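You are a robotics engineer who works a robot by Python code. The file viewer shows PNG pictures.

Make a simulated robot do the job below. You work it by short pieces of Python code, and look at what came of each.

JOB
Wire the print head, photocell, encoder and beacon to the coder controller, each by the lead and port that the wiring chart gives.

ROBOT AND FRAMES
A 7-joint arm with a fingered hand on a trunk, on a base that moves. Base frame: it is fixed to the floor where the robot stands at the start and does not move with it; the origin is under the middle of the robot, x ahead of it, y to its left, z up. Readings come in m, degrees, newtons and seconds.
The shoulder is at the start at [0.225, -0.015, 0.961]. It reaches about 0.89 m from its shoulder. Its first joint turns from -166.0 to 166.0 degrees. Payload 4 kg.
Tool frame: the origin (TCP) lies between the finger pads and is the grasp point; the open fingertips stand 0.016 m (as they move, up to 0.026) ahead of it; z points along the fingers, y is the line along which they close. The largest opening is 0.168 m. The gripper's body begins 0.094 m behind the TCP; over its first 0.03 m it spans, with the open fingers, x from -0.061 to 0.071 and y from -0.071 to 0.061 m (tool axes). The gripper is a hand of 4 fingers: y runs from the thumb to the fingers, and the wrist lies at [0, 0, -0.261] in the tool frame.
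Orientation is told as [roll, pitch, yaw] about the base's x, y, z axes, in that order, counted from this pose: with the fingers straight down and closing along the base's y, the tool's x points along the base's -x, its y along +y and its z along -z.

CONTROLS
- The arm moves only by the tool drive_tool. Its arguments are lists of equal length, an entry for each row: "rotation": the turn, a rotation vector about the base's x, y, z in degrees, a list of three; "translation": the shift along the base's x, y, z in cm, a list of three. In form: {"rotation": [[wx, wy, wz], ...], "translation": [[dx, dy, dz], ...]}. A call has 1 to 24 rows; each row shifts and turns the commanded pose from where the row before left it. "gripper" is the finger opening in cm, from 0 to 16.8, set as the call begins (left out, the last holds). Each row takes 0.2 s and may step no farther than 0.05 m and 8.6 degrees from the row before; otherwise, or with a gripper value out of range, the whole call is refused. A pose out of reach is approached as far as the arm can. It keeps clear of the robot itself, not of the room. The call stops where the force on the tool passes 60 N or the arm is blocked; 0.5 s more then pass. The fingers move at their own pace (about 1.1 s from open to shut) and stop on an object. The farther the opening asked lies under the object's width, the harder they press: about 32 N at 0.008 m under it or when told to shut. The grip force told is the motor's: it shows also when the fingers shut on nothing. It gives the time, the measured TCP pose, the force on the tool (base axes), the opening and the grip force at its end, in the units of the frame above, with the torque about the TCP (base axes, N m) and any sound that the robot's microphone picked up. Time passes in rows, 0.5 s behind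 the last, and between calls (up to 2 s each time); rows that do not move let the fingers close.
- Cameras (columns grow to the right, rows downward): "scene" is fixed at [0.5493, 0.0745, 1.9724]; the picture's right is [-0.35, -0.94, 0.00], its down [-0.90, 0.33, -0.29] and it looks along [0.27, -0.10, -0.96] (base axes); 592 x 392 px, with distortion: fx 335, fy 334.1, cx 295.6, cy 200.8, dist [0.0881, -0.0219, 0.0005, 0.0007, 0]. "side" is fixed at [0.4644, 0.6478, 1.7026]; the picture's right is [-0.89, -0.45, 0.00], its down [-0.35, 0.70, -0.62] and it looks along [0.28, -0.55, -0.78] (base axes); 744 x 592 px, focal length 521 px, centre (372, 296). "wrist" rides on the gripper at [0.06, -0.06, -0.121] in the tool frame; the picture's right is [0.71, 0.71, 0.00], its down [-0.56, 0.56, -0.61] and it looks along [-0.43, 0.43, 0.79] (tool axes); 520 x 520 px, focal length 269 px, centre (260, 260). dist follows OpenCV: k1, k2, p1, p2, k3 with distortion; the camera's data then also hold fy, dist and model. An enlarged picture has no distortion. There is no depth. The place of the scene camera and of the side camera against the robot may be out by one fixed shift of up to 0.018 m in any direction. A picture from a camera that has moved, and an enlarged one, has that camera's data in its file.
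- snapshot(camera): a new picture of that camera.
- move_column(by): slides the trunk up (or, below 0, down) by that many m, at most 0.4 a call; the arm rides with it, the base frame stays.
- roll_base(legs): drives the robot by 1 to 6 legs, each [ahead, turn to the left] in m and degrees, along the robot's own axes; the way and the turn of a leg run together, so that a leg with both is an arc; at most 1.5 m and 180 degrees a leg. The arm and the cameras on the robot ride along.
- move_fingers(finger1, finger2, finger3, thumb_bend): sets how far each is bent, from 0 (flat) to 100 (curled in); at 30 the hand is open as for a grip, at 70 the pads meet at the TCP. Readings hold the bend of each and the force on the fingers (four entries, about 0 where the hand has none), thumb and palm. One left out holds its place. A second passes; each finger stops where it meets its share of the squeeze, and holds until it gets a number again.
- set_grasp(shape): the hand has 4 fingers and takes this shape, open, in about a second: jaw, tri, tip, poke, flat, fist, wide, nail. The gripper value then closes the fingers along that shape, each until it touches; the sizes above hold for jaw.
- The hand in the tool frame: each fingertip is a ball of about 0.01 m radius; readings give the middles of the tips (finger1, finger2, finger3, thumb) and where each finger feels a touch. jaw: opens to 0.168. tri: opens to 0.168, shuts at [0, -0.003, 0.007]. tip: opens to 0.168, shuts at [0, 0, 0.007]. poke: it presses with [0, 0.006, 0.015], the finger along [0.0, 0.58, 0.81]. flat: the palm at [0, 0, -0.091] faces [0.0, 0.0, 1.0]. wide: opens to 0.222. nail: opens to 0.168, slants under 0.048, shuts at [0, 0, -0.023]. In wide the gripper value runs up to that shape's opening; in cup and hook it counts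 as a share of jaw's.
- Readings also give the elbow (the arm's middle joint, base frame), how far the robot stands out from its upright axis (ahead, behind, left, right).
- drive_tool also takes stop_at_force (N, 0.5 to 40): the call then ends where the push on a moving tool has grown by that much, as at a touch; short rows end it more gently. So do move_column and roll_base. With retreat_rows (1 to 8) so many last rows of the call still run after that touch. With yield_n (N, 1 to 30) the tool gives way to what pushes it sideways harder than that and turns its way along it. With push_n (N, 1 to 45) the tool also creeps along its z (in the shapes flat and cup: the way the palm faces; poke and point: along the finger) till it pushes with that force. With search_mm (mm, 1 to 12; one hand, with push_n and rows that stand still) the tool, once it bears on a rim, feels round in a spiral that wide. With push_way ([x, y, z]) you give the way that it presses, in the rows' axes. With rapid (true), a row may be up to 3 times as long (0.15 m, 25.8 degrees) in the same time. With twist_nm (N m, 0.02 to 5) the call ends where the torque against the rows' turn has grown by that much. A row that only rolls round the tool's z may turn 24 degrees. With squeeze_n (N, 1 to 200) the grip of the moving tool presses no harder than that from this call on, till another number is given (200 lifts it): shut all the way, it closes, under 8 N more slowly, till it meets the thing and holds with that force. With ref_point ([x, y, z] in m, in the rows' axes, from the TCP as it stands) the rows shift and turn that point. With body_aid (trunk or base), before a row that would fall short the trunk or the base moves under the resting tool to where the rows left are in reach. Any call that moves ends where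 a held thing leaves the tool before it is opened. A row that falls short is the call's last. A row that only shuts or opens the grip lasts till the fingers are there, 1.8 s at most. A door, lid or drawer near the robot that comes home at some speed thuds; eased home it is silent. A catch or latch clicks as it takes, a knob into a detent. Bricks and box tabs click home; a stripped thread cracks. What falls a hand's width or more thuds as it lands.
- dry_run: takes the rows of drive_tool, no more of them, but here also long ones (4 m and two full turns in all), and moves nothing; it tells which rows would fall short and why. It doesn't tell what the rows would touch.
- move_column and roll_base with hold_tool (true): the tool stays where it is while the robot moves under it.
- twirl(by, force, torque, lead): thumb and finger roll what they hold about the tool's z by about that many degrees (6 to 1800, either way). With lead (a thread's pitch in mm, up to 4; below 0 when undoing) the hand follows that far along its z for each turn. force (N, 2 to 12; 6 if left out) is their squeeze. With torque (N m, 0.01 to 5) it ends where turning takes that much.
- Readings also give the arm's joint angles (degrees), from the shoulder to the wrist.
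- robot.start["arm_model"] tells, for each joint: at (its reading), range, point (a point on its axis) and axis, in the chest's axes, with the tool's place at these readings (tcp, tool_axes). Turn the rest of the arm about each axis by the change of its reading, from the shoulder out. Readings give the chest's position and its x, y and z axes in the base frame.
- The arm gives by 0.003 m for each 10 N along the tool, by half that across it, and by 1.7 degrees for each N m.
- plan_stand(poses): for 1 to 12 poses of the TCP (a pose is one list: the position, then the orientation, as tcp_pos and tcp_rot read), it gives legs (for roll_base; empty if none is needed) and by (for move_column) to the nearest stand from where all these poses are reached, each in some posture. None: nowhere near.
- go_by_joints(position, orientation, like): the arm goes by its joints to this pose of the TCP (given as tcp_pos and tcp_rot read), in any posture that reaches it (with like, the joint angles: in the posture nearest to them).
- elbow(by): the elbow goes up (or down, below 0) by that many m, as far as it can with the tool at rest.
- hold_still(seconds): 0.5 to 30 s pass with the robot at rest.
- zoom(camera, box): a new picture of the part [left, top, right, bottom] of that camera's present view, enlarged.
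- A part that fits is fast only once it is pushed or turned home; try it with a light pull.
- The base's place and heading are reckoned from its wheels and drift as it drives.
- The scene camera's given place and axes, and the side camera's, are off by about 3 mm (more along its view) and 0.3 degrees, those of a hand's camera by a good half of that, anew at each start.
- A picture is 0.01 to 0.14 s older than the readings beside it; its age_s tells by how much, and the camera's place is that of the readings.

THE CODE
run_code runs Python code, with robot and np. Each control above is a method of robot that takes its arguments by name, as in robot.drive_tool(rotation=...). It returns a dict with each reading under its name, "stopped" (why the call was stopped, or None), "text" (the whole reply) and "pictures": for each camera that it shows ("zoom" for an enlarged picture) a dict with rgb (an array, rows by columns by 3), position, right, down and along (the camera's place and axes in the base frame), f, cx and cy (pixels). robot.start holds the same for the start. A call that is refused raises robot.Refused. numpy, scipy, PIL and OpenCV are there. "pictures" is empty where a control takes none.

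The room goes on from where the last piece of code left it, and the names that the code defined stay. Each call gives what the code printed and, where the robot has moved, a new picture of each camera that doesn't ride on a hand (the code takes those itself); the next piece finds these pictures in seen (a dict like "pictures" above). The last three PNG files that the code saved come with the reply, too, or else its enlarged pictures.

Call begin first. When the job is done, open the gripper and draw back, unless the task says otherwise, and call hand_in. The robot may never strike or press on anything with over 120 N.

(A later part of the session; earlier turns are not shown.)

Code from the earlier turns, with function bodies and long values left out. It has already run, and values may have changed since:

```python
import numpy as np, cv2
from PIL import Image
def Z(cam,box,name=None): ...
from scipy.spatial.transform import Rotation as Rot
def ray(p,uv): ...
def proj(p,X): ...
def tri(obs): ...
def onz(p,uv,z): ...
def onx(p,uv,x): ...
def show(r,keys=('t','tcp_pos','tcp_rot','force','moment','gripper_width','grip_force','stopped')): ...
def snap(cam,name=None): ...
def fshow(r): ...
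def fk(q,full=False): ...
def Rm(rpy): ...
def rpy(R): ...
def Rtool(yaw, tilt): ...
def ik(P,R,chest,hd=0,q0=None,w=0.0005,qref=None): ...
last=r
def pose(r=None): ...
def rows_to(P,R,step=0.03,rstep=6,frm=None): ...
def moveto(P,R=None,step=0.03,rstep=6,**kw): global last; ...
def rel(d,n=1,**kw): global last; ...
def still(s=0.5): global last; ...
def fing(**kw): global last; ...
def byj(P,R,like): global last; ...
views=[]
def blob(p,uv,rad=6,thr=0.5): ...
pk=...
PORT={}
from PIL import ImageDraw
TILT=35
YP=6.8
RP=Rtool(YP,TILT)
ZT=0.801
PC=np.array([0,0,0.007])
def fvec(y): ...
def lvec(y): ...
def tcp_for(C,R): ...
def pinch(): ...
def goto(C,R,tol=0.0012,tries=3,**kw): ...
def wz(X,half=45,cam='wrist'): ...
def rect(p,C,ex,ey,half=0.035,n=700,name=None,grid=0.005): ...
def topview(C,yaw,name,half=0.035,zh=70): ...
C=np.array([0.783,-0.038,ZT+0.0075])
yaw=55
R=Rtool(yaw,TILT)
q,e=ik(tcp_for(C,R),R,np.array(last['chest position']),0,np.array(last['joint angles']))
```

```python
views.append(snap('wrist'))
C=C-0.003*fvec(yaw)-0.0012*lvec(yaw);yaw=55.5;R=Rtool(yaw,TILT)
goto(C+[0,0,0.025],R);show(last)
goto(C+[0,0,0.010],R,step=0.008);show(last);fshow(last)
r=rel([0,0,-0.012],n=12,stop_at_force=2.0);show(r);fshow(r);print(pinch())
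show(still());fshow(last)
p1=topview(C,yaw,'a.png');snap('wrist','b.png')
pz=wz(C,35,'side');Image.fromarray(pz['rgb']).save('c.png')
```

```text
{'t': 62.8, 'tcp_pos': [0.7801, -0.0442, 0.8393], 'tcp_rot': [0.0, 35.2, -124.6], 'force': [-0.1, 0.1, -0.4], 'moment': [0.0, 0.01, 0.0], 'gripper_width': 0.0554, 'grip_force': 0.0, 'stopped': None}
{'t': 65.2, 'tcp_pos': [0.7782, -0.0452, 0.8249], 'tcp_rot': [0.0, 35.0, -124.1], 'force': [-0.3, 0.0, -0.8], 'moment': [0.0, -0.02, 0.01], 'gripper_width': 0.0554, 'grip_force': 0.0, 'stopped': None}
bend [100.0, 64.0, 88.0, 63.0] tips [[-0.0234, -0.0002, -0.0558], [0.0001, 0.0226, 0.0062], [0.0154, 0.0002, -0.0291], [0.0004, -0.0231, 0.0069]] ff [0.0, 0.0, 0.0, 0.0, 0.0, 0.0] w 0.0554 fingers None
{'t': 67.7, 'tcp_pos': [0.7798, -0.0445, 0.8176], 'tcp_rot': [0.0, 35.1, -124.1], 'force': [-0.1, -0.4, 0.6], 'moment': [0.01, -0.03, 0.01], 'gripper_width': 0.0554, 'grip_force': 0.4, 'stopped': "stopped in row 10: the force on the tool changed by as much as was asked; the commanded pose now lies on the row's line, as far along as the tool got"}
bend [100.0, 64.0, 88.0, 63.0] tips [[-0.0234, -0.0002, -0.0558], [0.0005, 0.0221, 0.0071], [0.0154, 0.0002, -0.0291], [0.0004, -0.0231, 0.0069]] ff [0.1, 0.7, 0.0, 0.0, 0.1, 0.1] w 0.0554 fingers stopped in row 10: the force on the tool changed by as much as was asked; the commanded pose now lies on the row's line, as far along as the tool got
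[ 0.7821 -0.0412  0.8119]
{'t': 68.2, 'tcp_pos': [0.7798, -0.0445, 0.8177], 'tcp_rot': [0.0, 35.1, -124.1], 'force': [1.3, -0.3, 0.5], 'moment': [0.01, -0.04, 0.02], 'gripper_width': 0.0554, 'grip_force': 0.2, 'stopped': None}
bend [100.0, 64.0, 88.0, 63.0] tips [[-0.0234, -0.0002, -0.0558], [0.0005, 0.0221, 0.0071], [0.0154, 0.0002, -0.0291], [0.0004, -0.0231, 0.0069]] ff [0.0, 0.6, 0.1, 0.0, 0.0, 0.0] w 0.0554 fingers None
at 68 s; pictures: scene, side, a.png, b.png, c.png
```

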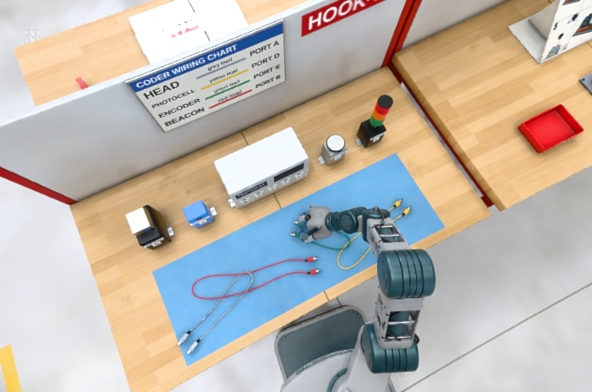

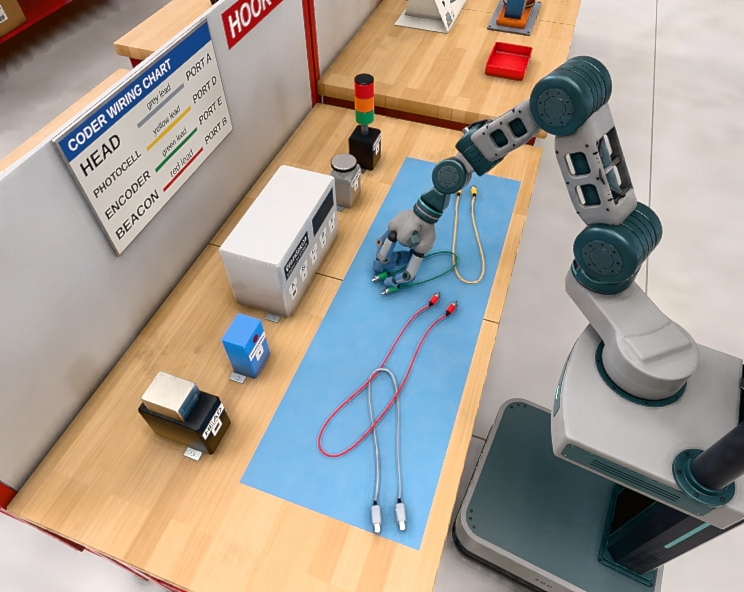

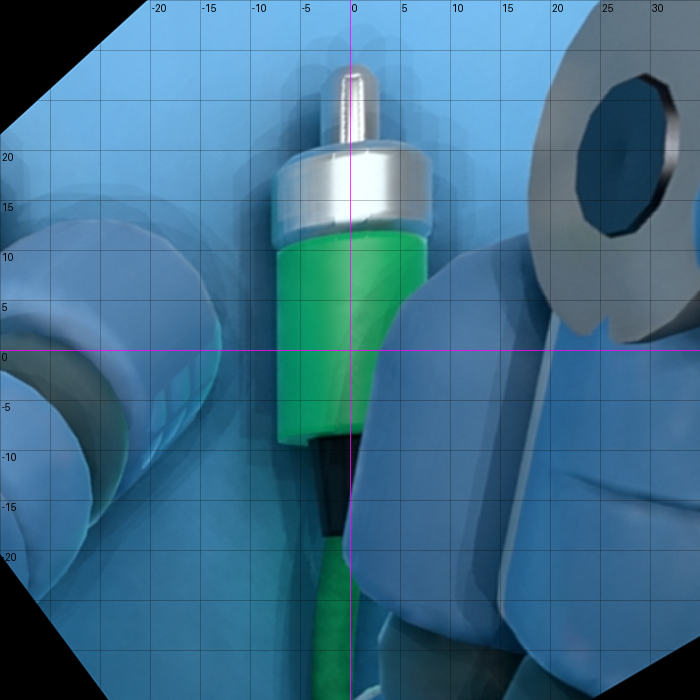

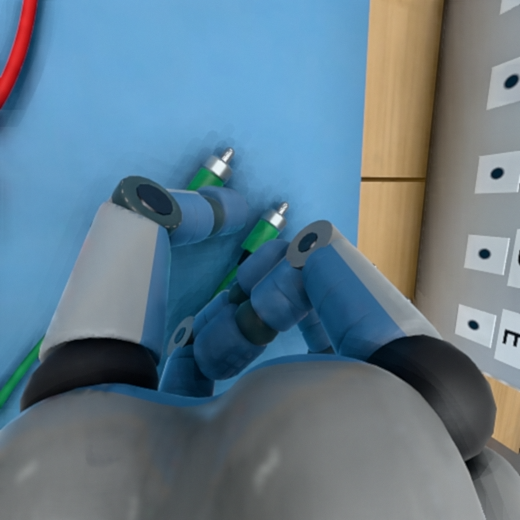

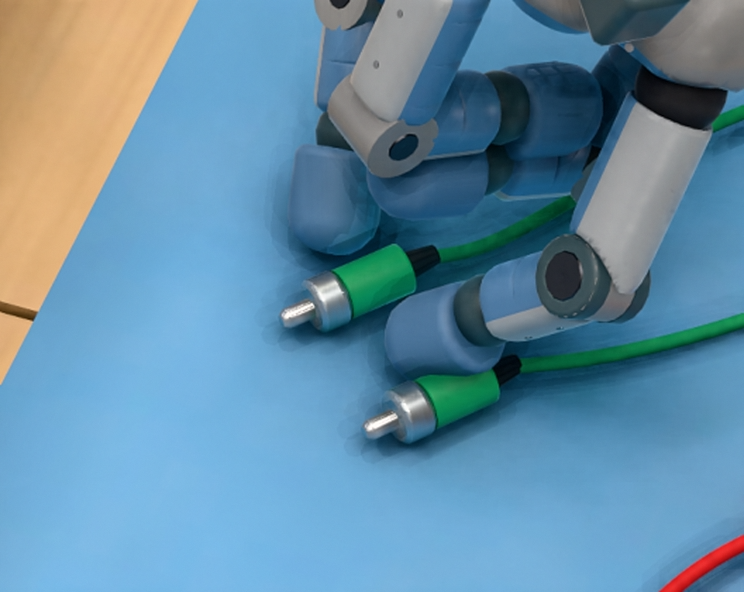

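```python
r=fing(finger2=70,thumb_bend=70);show(r);fshow(r)
r=still(1);show(r);fshow(r);print(r['text'])
p1=topview(C,yaw,'a.png')
pz=wz(C,35,'side');Image.fromarray(pz['rgb']).save('c.png')
```

```text
{'t': 69.5, 'tcp_pos': [0.781, -0.0448, 0.8207], 'tcp_rot': [0.4, 35.3, -124.2], 'force': [2.4, -0.2, 3.9], 'moment': [-0.02, -0.1, -0.04], 'gripper_width': 0.0533, 'grip_force': 3.3, 'stopped': None}
bend [100.0, 68.0, 88.0, 67.0] tips [[-0.0234, -0.0002, -0.0558], [0.0005, 0.0121, 0.0091], [0.0154, 0.0002, -0.0291], [0.0005, -0.0148, 0.0064]] ff [0.0, 5.3, 0.1, 0.0, 1.5, 0.0] w 0.0533 fingers None
{'t': 70.6, 'tcp_pos': [0.7805, -0.0451, 0.8217], 'tcp_rot': [0.4, 35.4, -124.2], 'force': [2.7, -1.9, 8.5], 'moment': [-0.02, -0.08, 0.02], 'gripper_width': 0.0532, 'grip_force': 4.9, 'stopped': None}
bend [100.0, 66.0, 88.0, 68.0] tips [[-0.0234, -0.0002, -0.0558], [0.0, 0.0113, 0.012], [0.0154, 0.0002, -0.0291], [0.0002, -0.0133, 0.0071]] ff [0.0, 7.0, 0.0, 0.0, 2.5, 0.0] w 0.0532 fingers None
t: 70.6
tcp_pos: [0.7805, -0.0451, 0.8217]
tcp_rot: [0.4, 35.4, -124.2]
force: [2.7, -1.9, 8.5]
mean force: [-3.19, -0.6, 9.68]
moment: [-0.02, -0.08, 0.02]
gripper_width: 0.0532
grip_force: 4.9
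shape: fingers
bend: [100.0, 66.0, 88.0, 68.0]
finger forces: [0.0, 7.0, 0.0, 0.0, 2.5, 0.0]
fingertips: [[-0.0234, -0.0002, -0.0558], [0.0, 0.0113, 0.012], [0.0154, 0.0002, -0.0291], [0.0002, -0.0133, 0.0071]]
touch: [-, [-0.0039, 0.0105, 0.0174], -, [-0.0027, -0.0069, 0.0112]]
joint angles: [43.4, -26.8, 29.4, 120.3, -34.7, 14.9, 31.3]
elbow: [0.5239, -0.1589, 1.2508]
trunk travel left (down, up): [-0.525, 0.065]
robot x, y, heading: [0.1884, 0.0012, -0.3]
stands out: [0.631, 0.255, 0.267, 0.267]
chest position: [0.1864, -0.0, 1.0408]
chest axes: [[1.0, -0.0027, 0.0003], [0.0027, 1.0, 0.0002], [-0.0003, -0.0002, 1.0]]
at 72 s; pictures: scene, side, a.png, c.png
```

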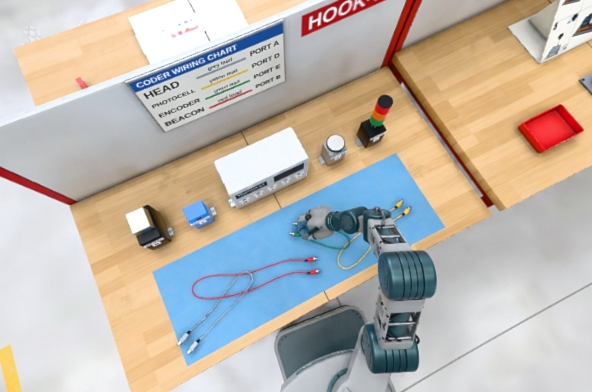

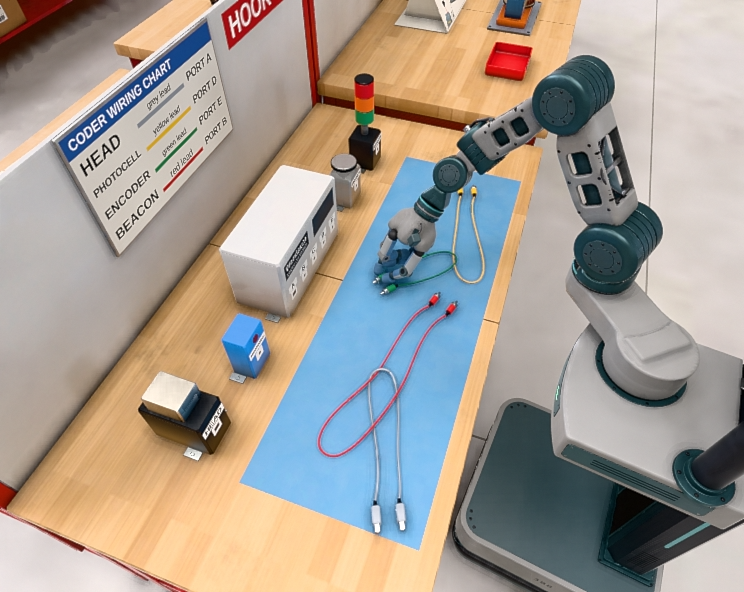

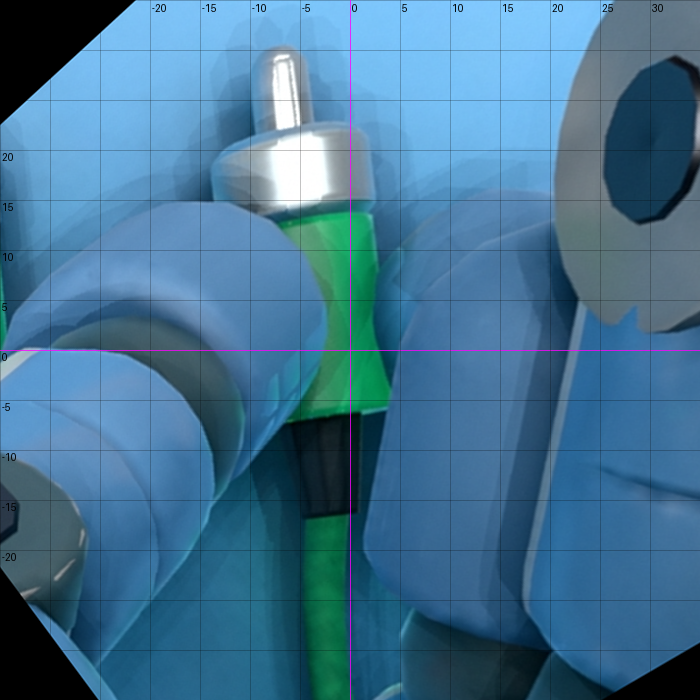

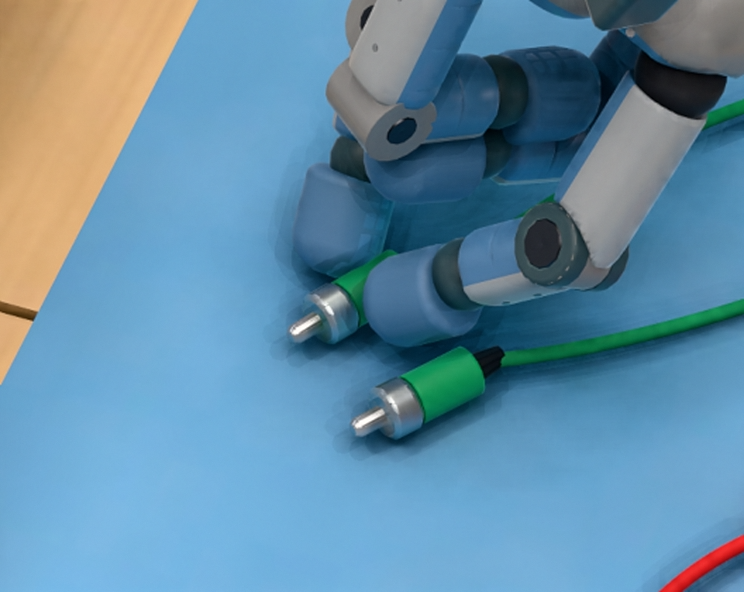

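```python
def touchw(r=None):
    r=r or last;p,R=pose(r);t=r.get('touch')
    tips=np.array(r['fingertips'])
    out=[]
    if t is not None:
        for i,x in enumerate(t):
            if x is not None and not isinstance(x,str) and len(x)==3:
                out.append((i,np.round(p+R@np.array(x),4).tolist(),np.round(R@(np.array(x)-tips[i]),4).tolist()))
    print('touch',out,'tipsw',np.round(p+R@tips[1],4),np.round(p+R@tips[3],4))
print(last.get('touch'));touchw()
show(still());touchw()
r=fing(finger2=63,thumb_bend=63);show(r);fshow(r);touchw()
rel([0,0,0.003]);show(still());fshow(last)
for i in range(8):
    rel([0,0,-0.001]);show(last,('tcp_pos','force'));print(last['finger forces']);touchw()
    if last['force'][2]>4: break
p1=topview(C,yaw,'a.png')
pz=wz(C,35,'side');Image.fromarray(pz['rgb']).save('c.png')
rel([0,0,0.004]);show(last)
```

```text
[None, [-0.0039, 0.0105, 0.0174], None, [-0.0027, -0.0069, 0.0112]]
touch [(1, [0.7931, -0.0454, 0.8053], [-0.0007, 0.0004, -0.0067]), (3, [0.7773, -0.0377, 0.811], [0.0053, -0.0036, -0.005])] tipsw [ 0.7938 -0.0458  0.812 ] [ 0.772  -0.0341  0.816 ]
{'t': 74.7, 'tcp_pos': [0.7782, -0.0439, 0.8238], 'tcp_rot': [0.4, 35.3, -124.1], 'force': [-2.3, 0.2, 13.1], 'moment': [0.03, -0.08, -0.02], 'gripper_width': 0.0516, 'grip_force': 12.7, 'stopped': None}
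touch [(1, [0.792, -0.0439, 0.8083], [-0.0033, 0.0018, -0.004]), (3, [0.78, -0.0381, 0.8115], [0.0036, -0.0002, -0.0076])] tipsw [ 0.7952 -0.0457  0.8122] [ 0.7765 -0.038   0.8191]
{'t': 76.1, 'tcp_pos': [0.779, -0.0426, 0.8209], 'tcp_rot': [0.5, 35.1, -123.8], 'force': [-0.7, 2.4, 6.6], 'moment': [0.07, -0.12, 0.05], 'gripper_width': 0.056, 'grip_force': 3.3, 'stopped': None}
bend [100.0, 65.0, 88.0, 64.0] tips [[-0.0234, -0.0002, -0.0558], [-0.0001, 0.0169, 0.0116], [0.0154, 0.0002, -0.0291], [0.0, -0.0228, 0.0065]] ff [0.0, 6.1, 0.0, 0.0, 0.0, 0.0] w 0.056 fingers None
touch [(1, [0.7998, -0.0464, 0.7997], [0.0031, 0.0003, -0.0118])] tipsw [ 0.7967 -0.0467  0.8115] [ 0.7622 -0.0267  0.8154]
{'t': 77.5, 'tcp_pos': [0.7791, -0.044, 0.8213], 'tcp_rot': [0.1, 34.8, -124.3], 'force': [-0.5, 0.0, 0.8], 'moment': [0.02, -0.01, -0.01], 'gripper_width': 0.056, 'grip_force': 0.1, 'stopped': None}
bend [100.0, 67.0, 88.0, 64.0] tips [[-0.0234, -0.0002, -0.0558], [-0.0004, 0.0152, 0.0095], [0.0154, 0.0002, -0.0291], [0.0, -0.0228, 0.0065]] ff [0.0, 0.0, 0.1, 0.1, 0.1, 0.1] w 0.056 fingers None
{'tcp_pos': [0.7793, -0.0447, 0.8196], 'force': [0.3, -0.1, 1.1]}
[0.1, 0.0, 0.1, 0.0, 0.0, 0.0]
touch [] tipsw [ 0.8008 -0.0548  0.8142] [ 0.7616 -0.0281  0.8135]
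{'tcp_pos': [0.7793, -0.0447, 0.8196], 'force': [0.4, -0.2, -0.9]}
[0.1, 0.1, 0.1, 0.1, 0.1, 0.1]
touch [] tipsw [ 0.8007 -0.0548  0.8142] [ 0.7616 -0.0281  0.8135]
{'tcp_pos': [0.7798, -0.0449, 0.8177], 'force': [0.1, -0.3, -0.3]}
[0.1, 0.0, 0.1, 0.0, 0.1, 0.0]
touch [] tipsw [ 0.8012 -0.055   0.8123] [ 0.7621 -0.0283  0.8116]
{'tcp_pos': [0.7798, -0.0447, 0.8174], 'force': [-0.7, -0.5, 3.3]}
[0.0, 0.9, 0.1, 0.0, 2.0, 0.1]
touch [(1, [0.8033, -0.0539, 0.799], [0.0021, 0.0009, -0.0131]), (3, [0.7621, -0.0267, 0.7996], [0.0, 0.0014, -0.0117])] tipsw [ 0.8013 -0.0548  0.812 ] [ 0.7621 -0.0281  0.8113]
{'tcp_pos': [0.7792, -0.0458, 0.8171], 'force': [0.9, 1.5, 3.1]}
[0.0, 1.9, 0.0, 0.1, 1.5, 0.1]
touch [(1, [0.8024, -0.0555, 0.8], [0.0012, 0.001, -0.0118]), (3, [0.7609, -0.0283, 0.8003], [-0.0007, 0.0011, -0.0111])] tipsw [ 0.8012 -0.0565  0.8117] [ 0.7616 -0.0294  0.8114]
{'tcp_pos': [0.7795, -0.0452, 0.8178], 'force': [-1.3, -1.0, 9.0]}
[0.0, 2.4, 0.1, 0.0, 7.5, 0.2]
touch [(1, [0.8037, -0.0544, 0.7992], [0.0015, 0.001, -0.0119]), (3, [0.7631, -0.0264, 0.7983], [-0.0008, 0.0012, -0.0129])] tipsw [ 0.8021 -0.0555  0.8111] [ 0.7639 -0.0276  0.8111]
{'t': 82.4, 'tcp_pos': [0.779, -0.0433, 0.8186], 'tcp_rot': [0.1, 34.8, -124.3], 'force': [-0.3, 0.4, 0.2], 'moment': [0.0, -0.01, -0.01], 'gripper_width': 0.0559, 'grip_force': 0.2, 'stopped': None}
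at 82 s; pictures: scene, side, a.png, c.png
```

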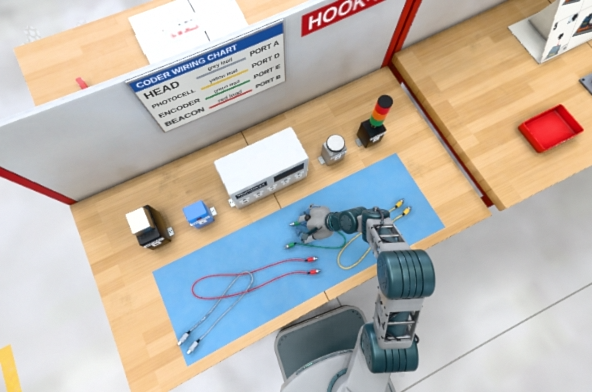

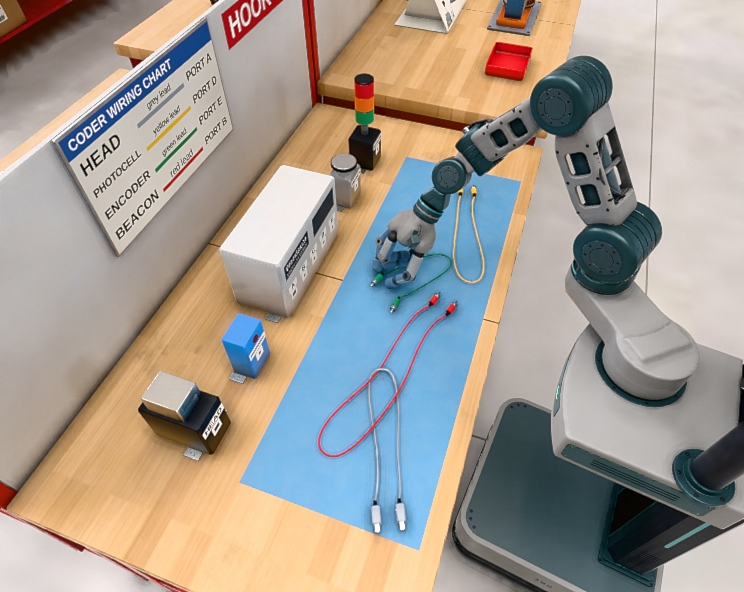

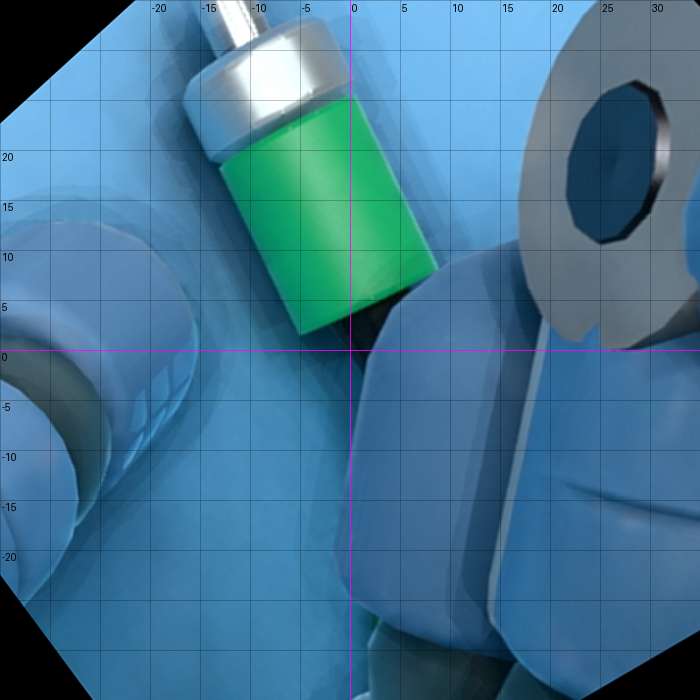

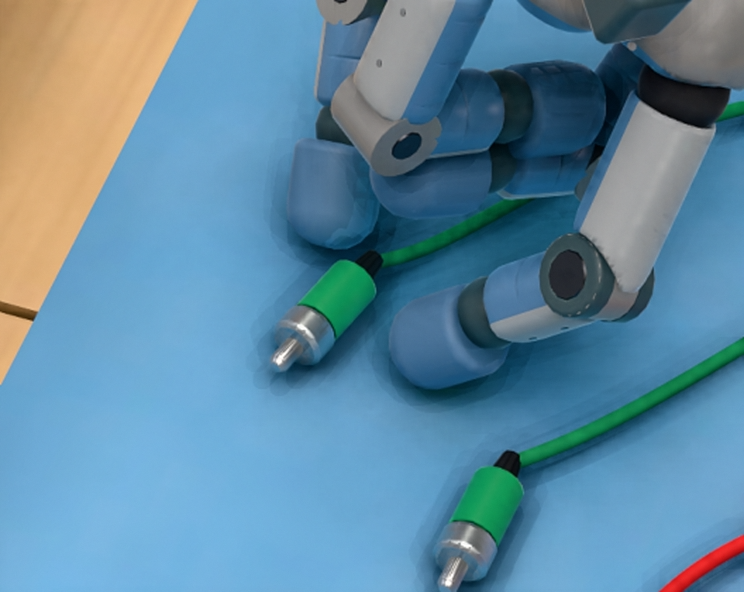

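```python
ZT=0.800;ZA=0.807
def cmask(im,col):
    h=cv2.cvtColor(im,cv2.COLOR_RGB2HSV);H,Sa,V=h[...,0].astype(int),h[...,1],h[...,2]
    if col=='g': m=(H>55)&(H<88)&(Sa>90)
    if col=='y': m=(H>17)&(H<38)&(Sa>110)
    if col=='r': m=((H<8)|(H>168))&(Sa>110)&(V>70)
    return m.astype(np.uint8)
def findplug(C,yaw,col,name='a.png',half=0.035,p=None):
    p=p or wz(C,75);ex,ey=-lvec(yaw),fvec(yaw)
    im=rect(p,C,ex,ey,half=half,name=name);sc=2*half/700
    k=int(0.007/sc)
    m=cv2.morphologyEx(cmask(im,col),cv2.MORPH_OPEN,cv2.getStructuringElement(cv2.MORPH_ELLIPSE,(k,k)))
    cs,_=cv2.findContours(m,cv2.RETR_EXTERNAL,cv2.CHAIN_APPROX_NONE)
    c=min(cs,key=lambda c:np.linalg.norm(c[:,0].mean(0)-350))[:,0].astype(float)
    P=np.c_[(c[:,0]+.5-350)*sc,-(c[:,1]+.5-350)*sc]
    best=None
    for a in np.arange(-44,44,0.25):
        d=np.array([-np.sin(np.radians(a)),np.cos(np.radians(a))]);r=np.array([d[1],-d[0]])
        w=np.ptp(P@r)
        if best is None or w<best[0]: best=(w,a,d,r)
    w,a,d,r=best
    m0=((P@r).max()+(P@r).min())/2
    side=P[np.abs(P@r-m0)>w/2-0.0015];s=side@d
    c2=m0*r+d*((P@d).max()+(P@d).min())/2
    I=Image.open(name);dr=ImageDraw.Draw(I)
    f=lambda q:(350+q[0]/sc,350-q[1]/sc)
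    dr.line([f(c2-0.025*d),f(c2+0.03*d)],fill=(255,255,0));dr.line([f(c2-0.01*r),f(c2+0.01*r)],fill=(255,255,0));I.save(name)
    print('width %.4f len %.4f off %s dyaw %.1f'%(w,np.ptp(P@d),np.round(c2,4),a))
    return C+c2[0]*ex+c2[1]*ey,yaw+a
def hover(C,yaw,h=0.03,back=0.028,**kw):
    return goto(np.array(C)+[0,0,h]-back*fvec(yaw),Rtool(yaw,TILT),**kw)
rel([0,0,0.03],n=2)
C=C+0.013*fvec(yaw)+0.002*lvec(yaw);C[2]=ZA;yaw=yaw+25
hover(C,yaw);show(last);print(last['joint angles'])
C,yaw=findplug(C,yaw,'g');print(C,yaw)
```

```text
{'t': 86.0, 'tcp_pos': [0.7837, -0.0611, 0.8423], 'tcp_rot': [0.2, 35.0, -99.4], 'force': [0.3, 0.0, 0.0], 'moment': [0.0, 0.02, 0.0], 'gripper_width': 0.0565, 'grip_force': 0.1, 'stopped': None}
[42.9, -21.6, 38.5, 98.3, -47.3, 40.3, 20.5]
width 0.0146 len 0.0218 off [0.0012 0.0032] dyaw 0.8
[ 0.7897 -0.0263  0.807 ] 81.25
at 86 s; pictures: scene, side, a.png
```

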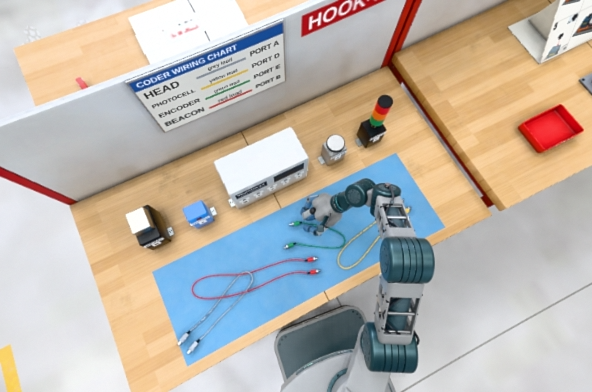

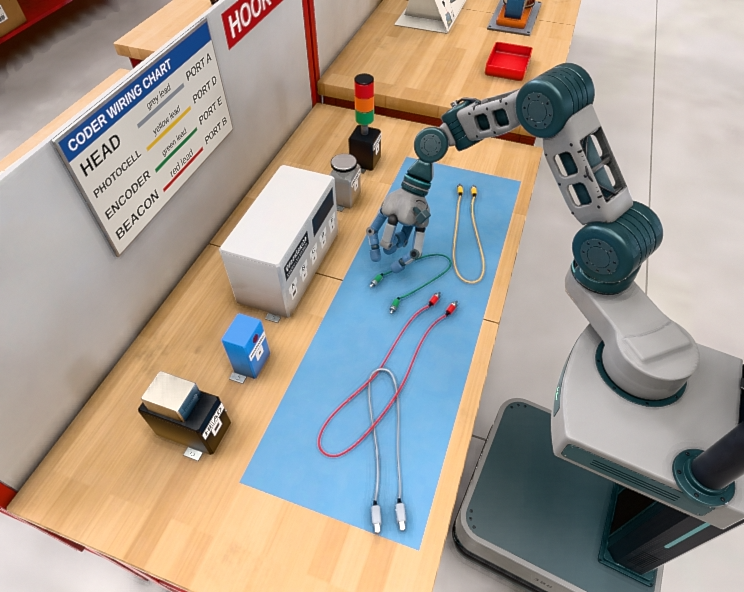

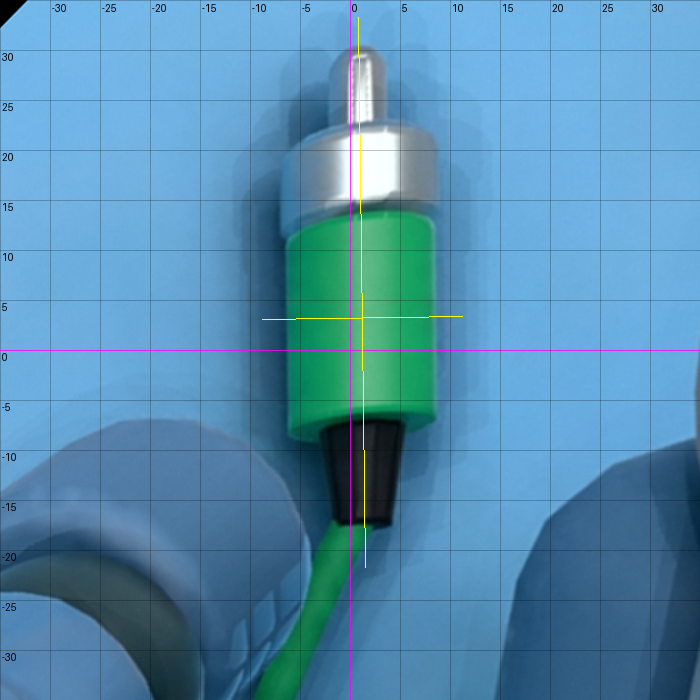

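```python
def descend(C,yaw,zp=0.8128,back=0.001):
    R=Rtool(yaw,TILT);G=np.array([C[0],C[1],zp])-back*fvec(yaw)
    goto(G+[0,0,0.018],R,step=0.015)
    goto(G+[0,0,0.003],R,step=0.005,tol=0.0008)
    goto(G,R,step=0.002,tol=0.0007)
    print('err',pinch()-G,'F',last['force'],last['finger forces'])
fing(finger2=64,thumb_bend=64);fshow(last)
descend(C,yaw)
r=fing(finger2=85,thumb_bend=85);show(r);fshow(r);touchw()
r=still(0.5);show(r);fshow(r);touchw()
r=rel([0,0,0.02],n=4);show(r);fshow(r);touchw()
r=still(1);show(r);fshow(r);touchw()
p1=topview(pinch(),yaw,'a.png')
pz=wz(pinch(),35,'side');Image.fromarray(pz['rgb']).save('c.png')
```

```text
bend [100.0, 64.0, 88.0, 64.0] tips [[-0.0234, -0.0002, -0.0558], [0.0, 0.0221, 0.0071], [0.0154, 0.0002, -0.0291], [0.0, -0.0218, 0.007]] ff [0.0, 0.1, 0.1, 0.1, 0.0, 0.0] w 0.0558 fingers None
err [-0.0004  0.0003  0.0003] F [-0.2, 0.2, 1.2] [0.0, 0.8, 0.0, 0.1, 0.0, 0.0]
{'t': 96.6, 'tcp_pos': [0.7889, -0.0302, 0.8196], 'tcp_rot': [-0.2, 34.7, -99.2], 'force': [-0.5, 0.0, 5.9], 'moment': [-0.06, -0.02, 0.0], 'gripper_width': 0.047, 'grip_force': 14.0, 'stopped': None}
bend [100.0, 70.0, 88.0, 80.0] tips [[-0.0234, -0.0002, -0.0558], [-0.0001, 0.0118, 0.0029], [0.0154, 0.0002, -0.0291], [-0.0006, -0.0032, 0.0018]] ff [0.0, 14.1, 0.1, 0.1, 14.2, 0.0] w 0.047 fingers None
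touch [(1, [0.7989, -0.0287, 0.8104], [-0.0019, 0.0018, -0.0067]), (3, [0.7878, -0.028, 0.8095], [0.002, 0.0012, -0.0082])] tipsw [ 0.8008 -0.0305  0.8171] [ 0.7858 -0.0292  0.8178]
{'t': 97.3, 'tcp_pos': [0.789, -0.0303, 0.8196], 'tcp_rot': [-0.2, 34.7, -99.2], 'force': [-0.6, 0.9, 4.6], 'moment': [0.02, 0.03, 0.0], 'gripper_width': 0.047, 'grip_force': 14.2, 'stopped': None}
bend [100.0, 70.0, 88.0, 80.0] tips [[-0.0234, -0.0002, -0.0558], [0.0002, 0.0117, 0.002], [0.0154, 0.0002, -0.0291], [-0.0006, -0.0032, 0.0018]] ff [0.0, 13.6, 0.0, 0.0, 14.0, 0.0] w 0.047 fingers None
touch [(1, [0.7984, -0.0277, 0.8107], [-0.0023, 0.0032, -0.0073]), (3, [0.7886, -0.0283, 0.8093], [0.0027, 0.0009, -0.0084])] tipsw [ 0.8008 -0.0309  0.818 ] [ 0.7859 -0.0293  0.8178]
{'t': 98.6, 'tcp_pos': [0.7889, -0.0304, 0.8379], 'tcp_rot': [-0.4, 34.6, -99.2], 'force': [-0.6, -0.1, 0.3], 'moment': [0.01, -0.04, -0.05], 'gripper_width': 0.0469, 'grip_force': 12.2, 'stopped': None}
bend [100.0, 70.0, 88.0, 80.0] tips [[-0.0234, -0.0002, -0.0558], [0.0004, 0.0119, 0.0033], [0.0154, 0.0002, -0.0291], [-0.0006, -0.0032, 0.0018]] ff [0.0, 12.2, 0.0, 0.0, 12.1, 0.0] w 0.0469 fingers None
touch [(1, [0.7998, -0.0285, 0.826], [-0.0012, 0.0016, -0.0094]), (3, [0.7873, -0.0275, 0.8266], [0.0015, 0.0019, -0.0095])] tipsw [ 0.801  -0.0301  0.8353] [ 0.7858 -0.0294  0.8361]
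{'t': 99.6, 'tcp_pos': [0.789, -0.0304, 0.8377], 'tcp_rot': [-0.4, 34.6, -99.2], 'force': [0.0, -0.1, 0.0], 'moment': [0.0, 0.01, -0.05], 'gripper_width': 0.0469, 'grip_force': 12.4, 'stopped': None}
bend [100.0, 70.0, 88.0, 80.0] tips [[-0.0234, -0.0002, -0.0558], [0.0004, 0.0119, 0.0033], [0.0154, 0.0002, -0.0291], [-0.0006, -0.0032, 0.0018]] ff [0.1, 12.2, 0.0, 0.0, 12.1, 0.0] w 0.0469 fingers None
touch [(1, [0.801, -0.0288, 0.8251], [-0.0001, 0.0013, -0.0101]), (3, [0.7876, -0.0277, 0.8255], [0.0017, 0.0017, -0.0104])] tipsw [ 0.8011 -0.0301  0.8351] [ 0.7859 -0.0294  0.8359]
at 100 s; pictures: scene, side, a.png, c.png
```

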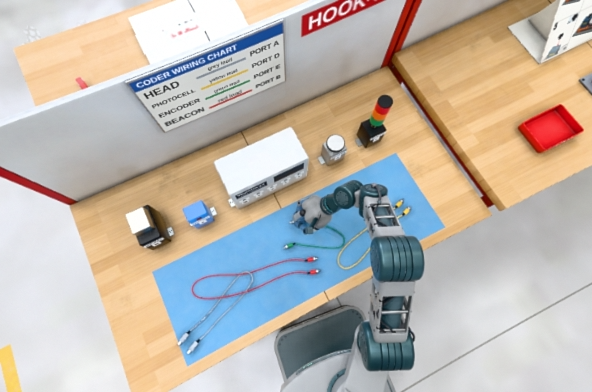

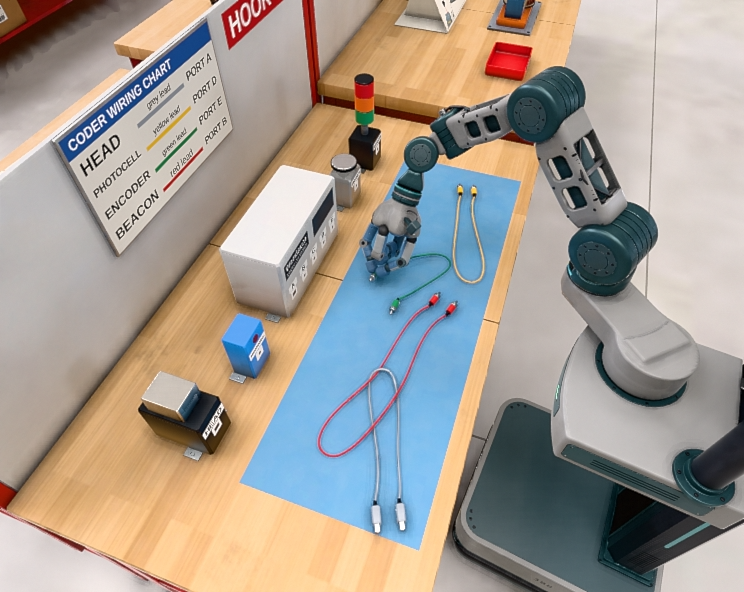

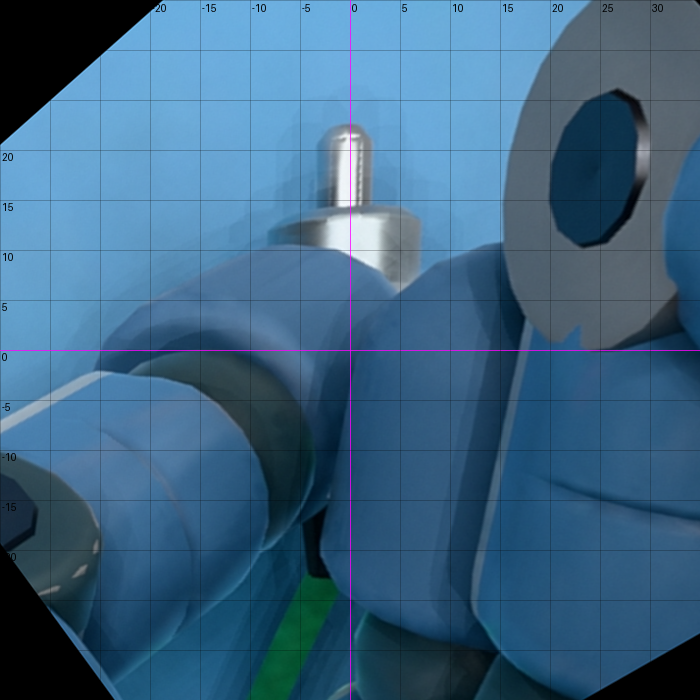

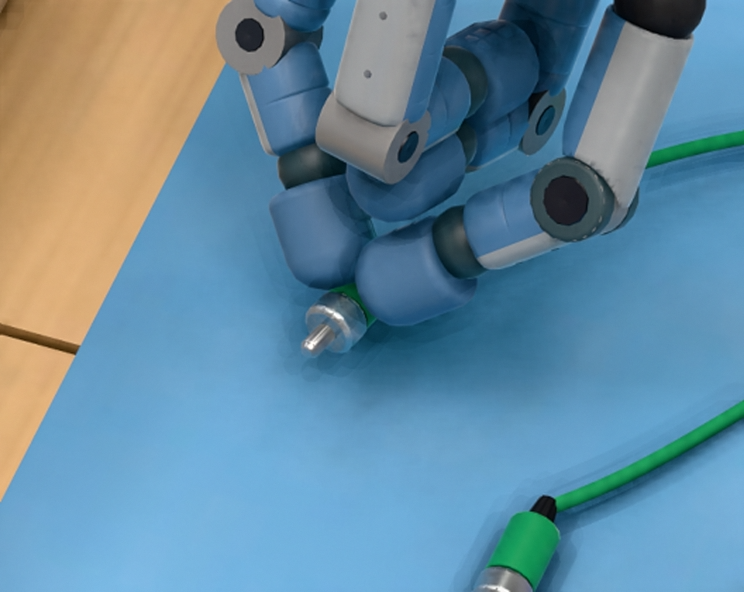

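```python
def tyaw(R): return np.degrees(np.arctan2(-R[0,1],R[1,1]))+180 if False else np.degrees(np.arctan2(R[0,1],-R[1,1]))
def inhand_view(dz,name='a.png',half=0.02,fw=0.022):
    p,R=pose();Rn=R@Rtool(0,TILT).T   # nominal plug frame (fwd,left,up) in base
    f,l,u=Rn.T
    O=p+u*dz+f*fw
    z=wz(O,43);rect(z,O,-l,f,half=half,name=name)
    return z
HAND={}
inhand_view(-0.0126)
rel([0,0,0.035],n=3)
PE=PORT['enc'].copy()
n=fvec(YP);lf=lvec(YP)
moveto(PE-0.07*n+[0,0,0.02],RP,step=0.015,rstep=4);show(last);fshow(last);print(last['joint angles'])
inhand_view(-0.0126,'b.png')
pz=wz(pinch()+0.02*n,50,'side');Image.fromarray(pz['rgb']).save('c.png')
```

```text
{'t': 104.7, 'tcp_pos': [0.8875, -0.2496, 0.8674], 'tcp_rot': [0.4, 35.3, -173.1], 'force': [-0.4, -1.3, 0.6], 'moment': [0.02, 0.02, 0.03], 'gripper_width': 0.0467, 'grip_force': 12.1, 'stopped': None}
bend [100.0, 70.0, 88.0, 80.0] tips [[-0.0234, -0.0002, -0.0558], [0.0004, 0.0119, 0.0033], [0.0154, 0.0002, -0.0291], [-0.0006, -0.0032, 0.0018]] ff [0.0, 12.2, 0.0, 0.0, 12.1, 0.0] w 0.0467 fingers None
[39.0, -11.5, 30.7, 102.6, -19.6, 15.3, 66.1]
at 105 s; pictures: scene, side, a.png, b.png, c.png
```

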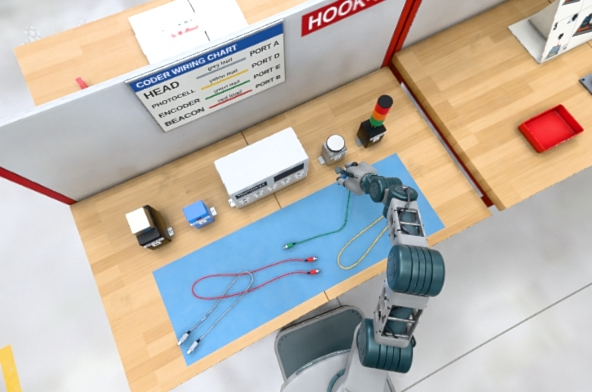

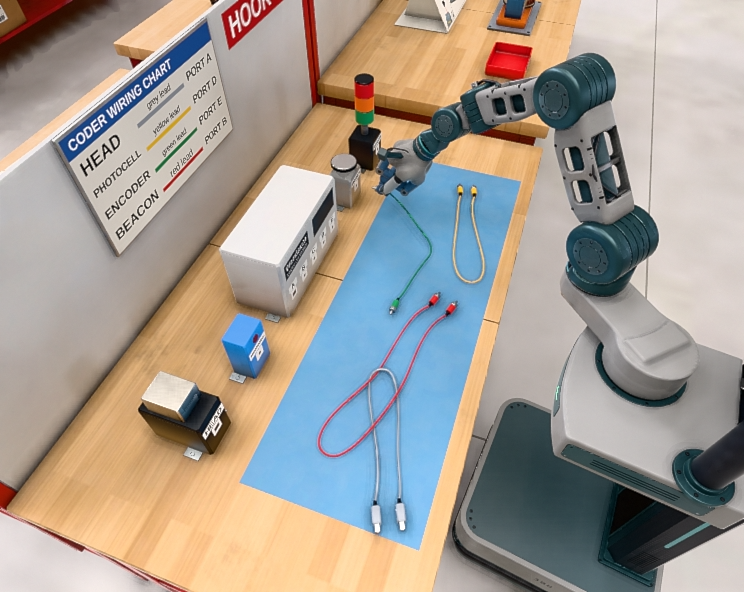

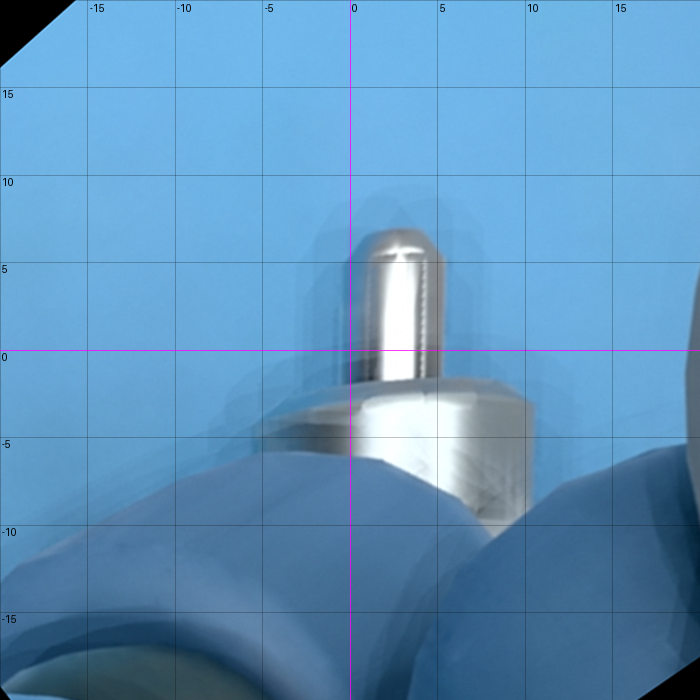

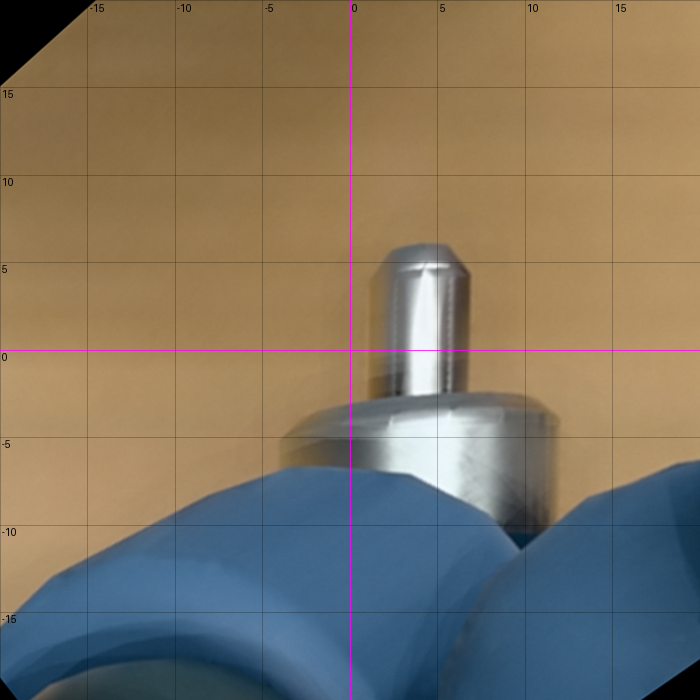

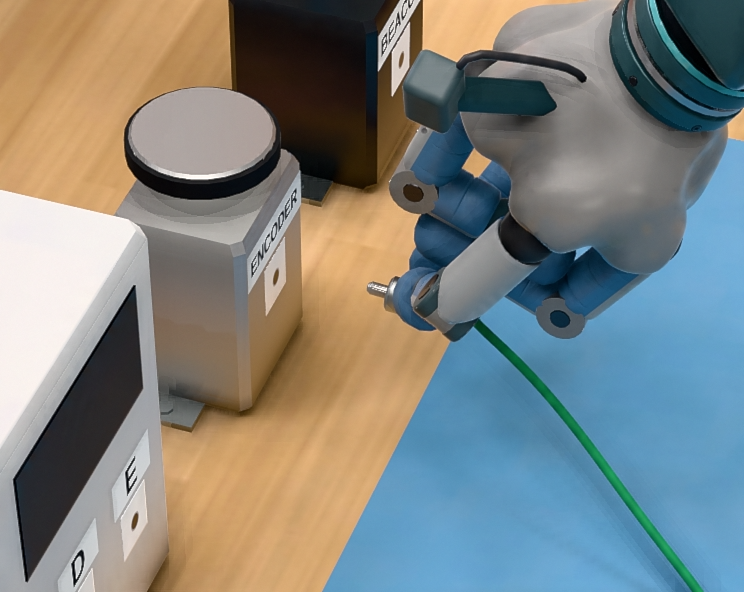

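```python
RN=Rtool(0,TILT)   # tool axes in the plug frame
def tipw(r=None):
    p,R=pose(r);return p+R@RN.T@HAND['tip']
def Rplug(yaw=YP,pitch=0.):
    # tool orientation that makes the held plug point along yaw
    Rp=Rot.from_euler('ZYX',[HAND.get('yaw',0),-HAND.get('pitch',0),HAND.get('roll',0)],degrees=True).as_matrix()
    return Rot.from_euler('ZY',[yaw,-pitch],degrees=True).as_matrix()@Rp.T@RN
def tipto(X,R=None,tol=0.0007,tries=4,**kw):
    R=Rplug() if R is None else R
    for i in range(tries):
        Rc=pose()[1];ang=np.degrees(Rot.from_matrix(R@Rc.T).magnitude())
        if i and ang<0.7 and np.linalg.norm(tipw()-X)<tol: break
        Ru=R if (ang>0.7 or i==0) else Rc
        moveto(X-Ru@RN.T@HAND['tip'],Ru,**kw)
        if last['stopped']: break
    return last
def face(X,O): 
    d=np.array(X)-O;return np.round(1000*np.array([d@n,d@lf,d[2]]),1)
def hole(z,X,rad_m=0.006):
    uv=proj(z,X);rad=int(rad_m*z['f']/np.linalg.norm(X-z['position']))
    g=z['rgb'].astype(float).mean(2);g=cv2.GaussianBlur(g,(0,0),1.0)
    x0,y0=int(uv[0]-rad),int(uv[1]-rad);w=g[y0:y0+2*rad,x0:x0+2*rad]
    m=(w<(np.percentile(w,75)+np.percentile(w,2))/2).astype(np.uint8)
    k,lab,st,cen=cv2.connectedComponentsWithStats(m)
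    c=[i for i in range(1,k) if st[i,4]>8 and st[i,0]>0 and st[i,1]>0 and st[i,0]+st[i,2]<2*rad and st[i,1]+st[i,3]<2*rad]
    i=min(c,key=lambda i:np.hypot(*(cen[i]-rad)))
    return cen[i]+[x0+.5,y0+.5]
def onplane(p,uv,O,nn):
    o,d=ray(p,uv);return o+d*((O-o)@nn)/(d@nn)
HAND['tip']=np.array([0.0275,-0.004,-0.0126]);HAND['yaw']=-1.5
tipto(PE-0.02*n,step=0.01);z1=wz(PE,43);h1=hole(z1,PE)
print('hole on face',face(onplane(z1,h1,PE,n),PE),'at z',face(onz(z1,h1,0.850),PE))
tipto(PE-0.007*n,step=0.005);print(face(tipw(),PE))
z2=wz(PE,43);h2=hole(z2,PE);print('hole on face',face(onplane(z2,h2,PE,n),PE),'at z',face(onz(z2,h2,0.850),PE))
print(tri([(z1,h1),(z2,h2),(views[2],(393.48,235.29)),(views[1],(452.53,295.98))]))
rect(z2,PE-0.007*n,-lf,n,half=0.02,name='a.png')
zs=wz(PE,49,'side');Image.fromarray(zs['rgb']).save('c.png');print(proj(zs,PE),proj(zs,tipw()))
zc=wz(PE,33,'scene');Image.fromarray(zc['rgb']).save('b.png');print(proj(zc,PE),proj(zc,tipw()))
```

```text
hole on face [-0.   0.7  1.8] at z [0.6 0.2 0.5]
[-7.1 -0.2 -0.7]
hole on face [-0.   1.   4.2] at z [ 1.5 -0.6  0.5]
(array([ 0.9569, -0.2447,  0.8491]), array([0.0004, 0.0009, 0.0013, 0.0004]))
[376.0021 298.1588] [392.3661 303.029 ]
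[302.5681 198.4811] [308.4491 208.3928]
at 110 s; pictures: scene, side, a.png, c.png, b.png
```

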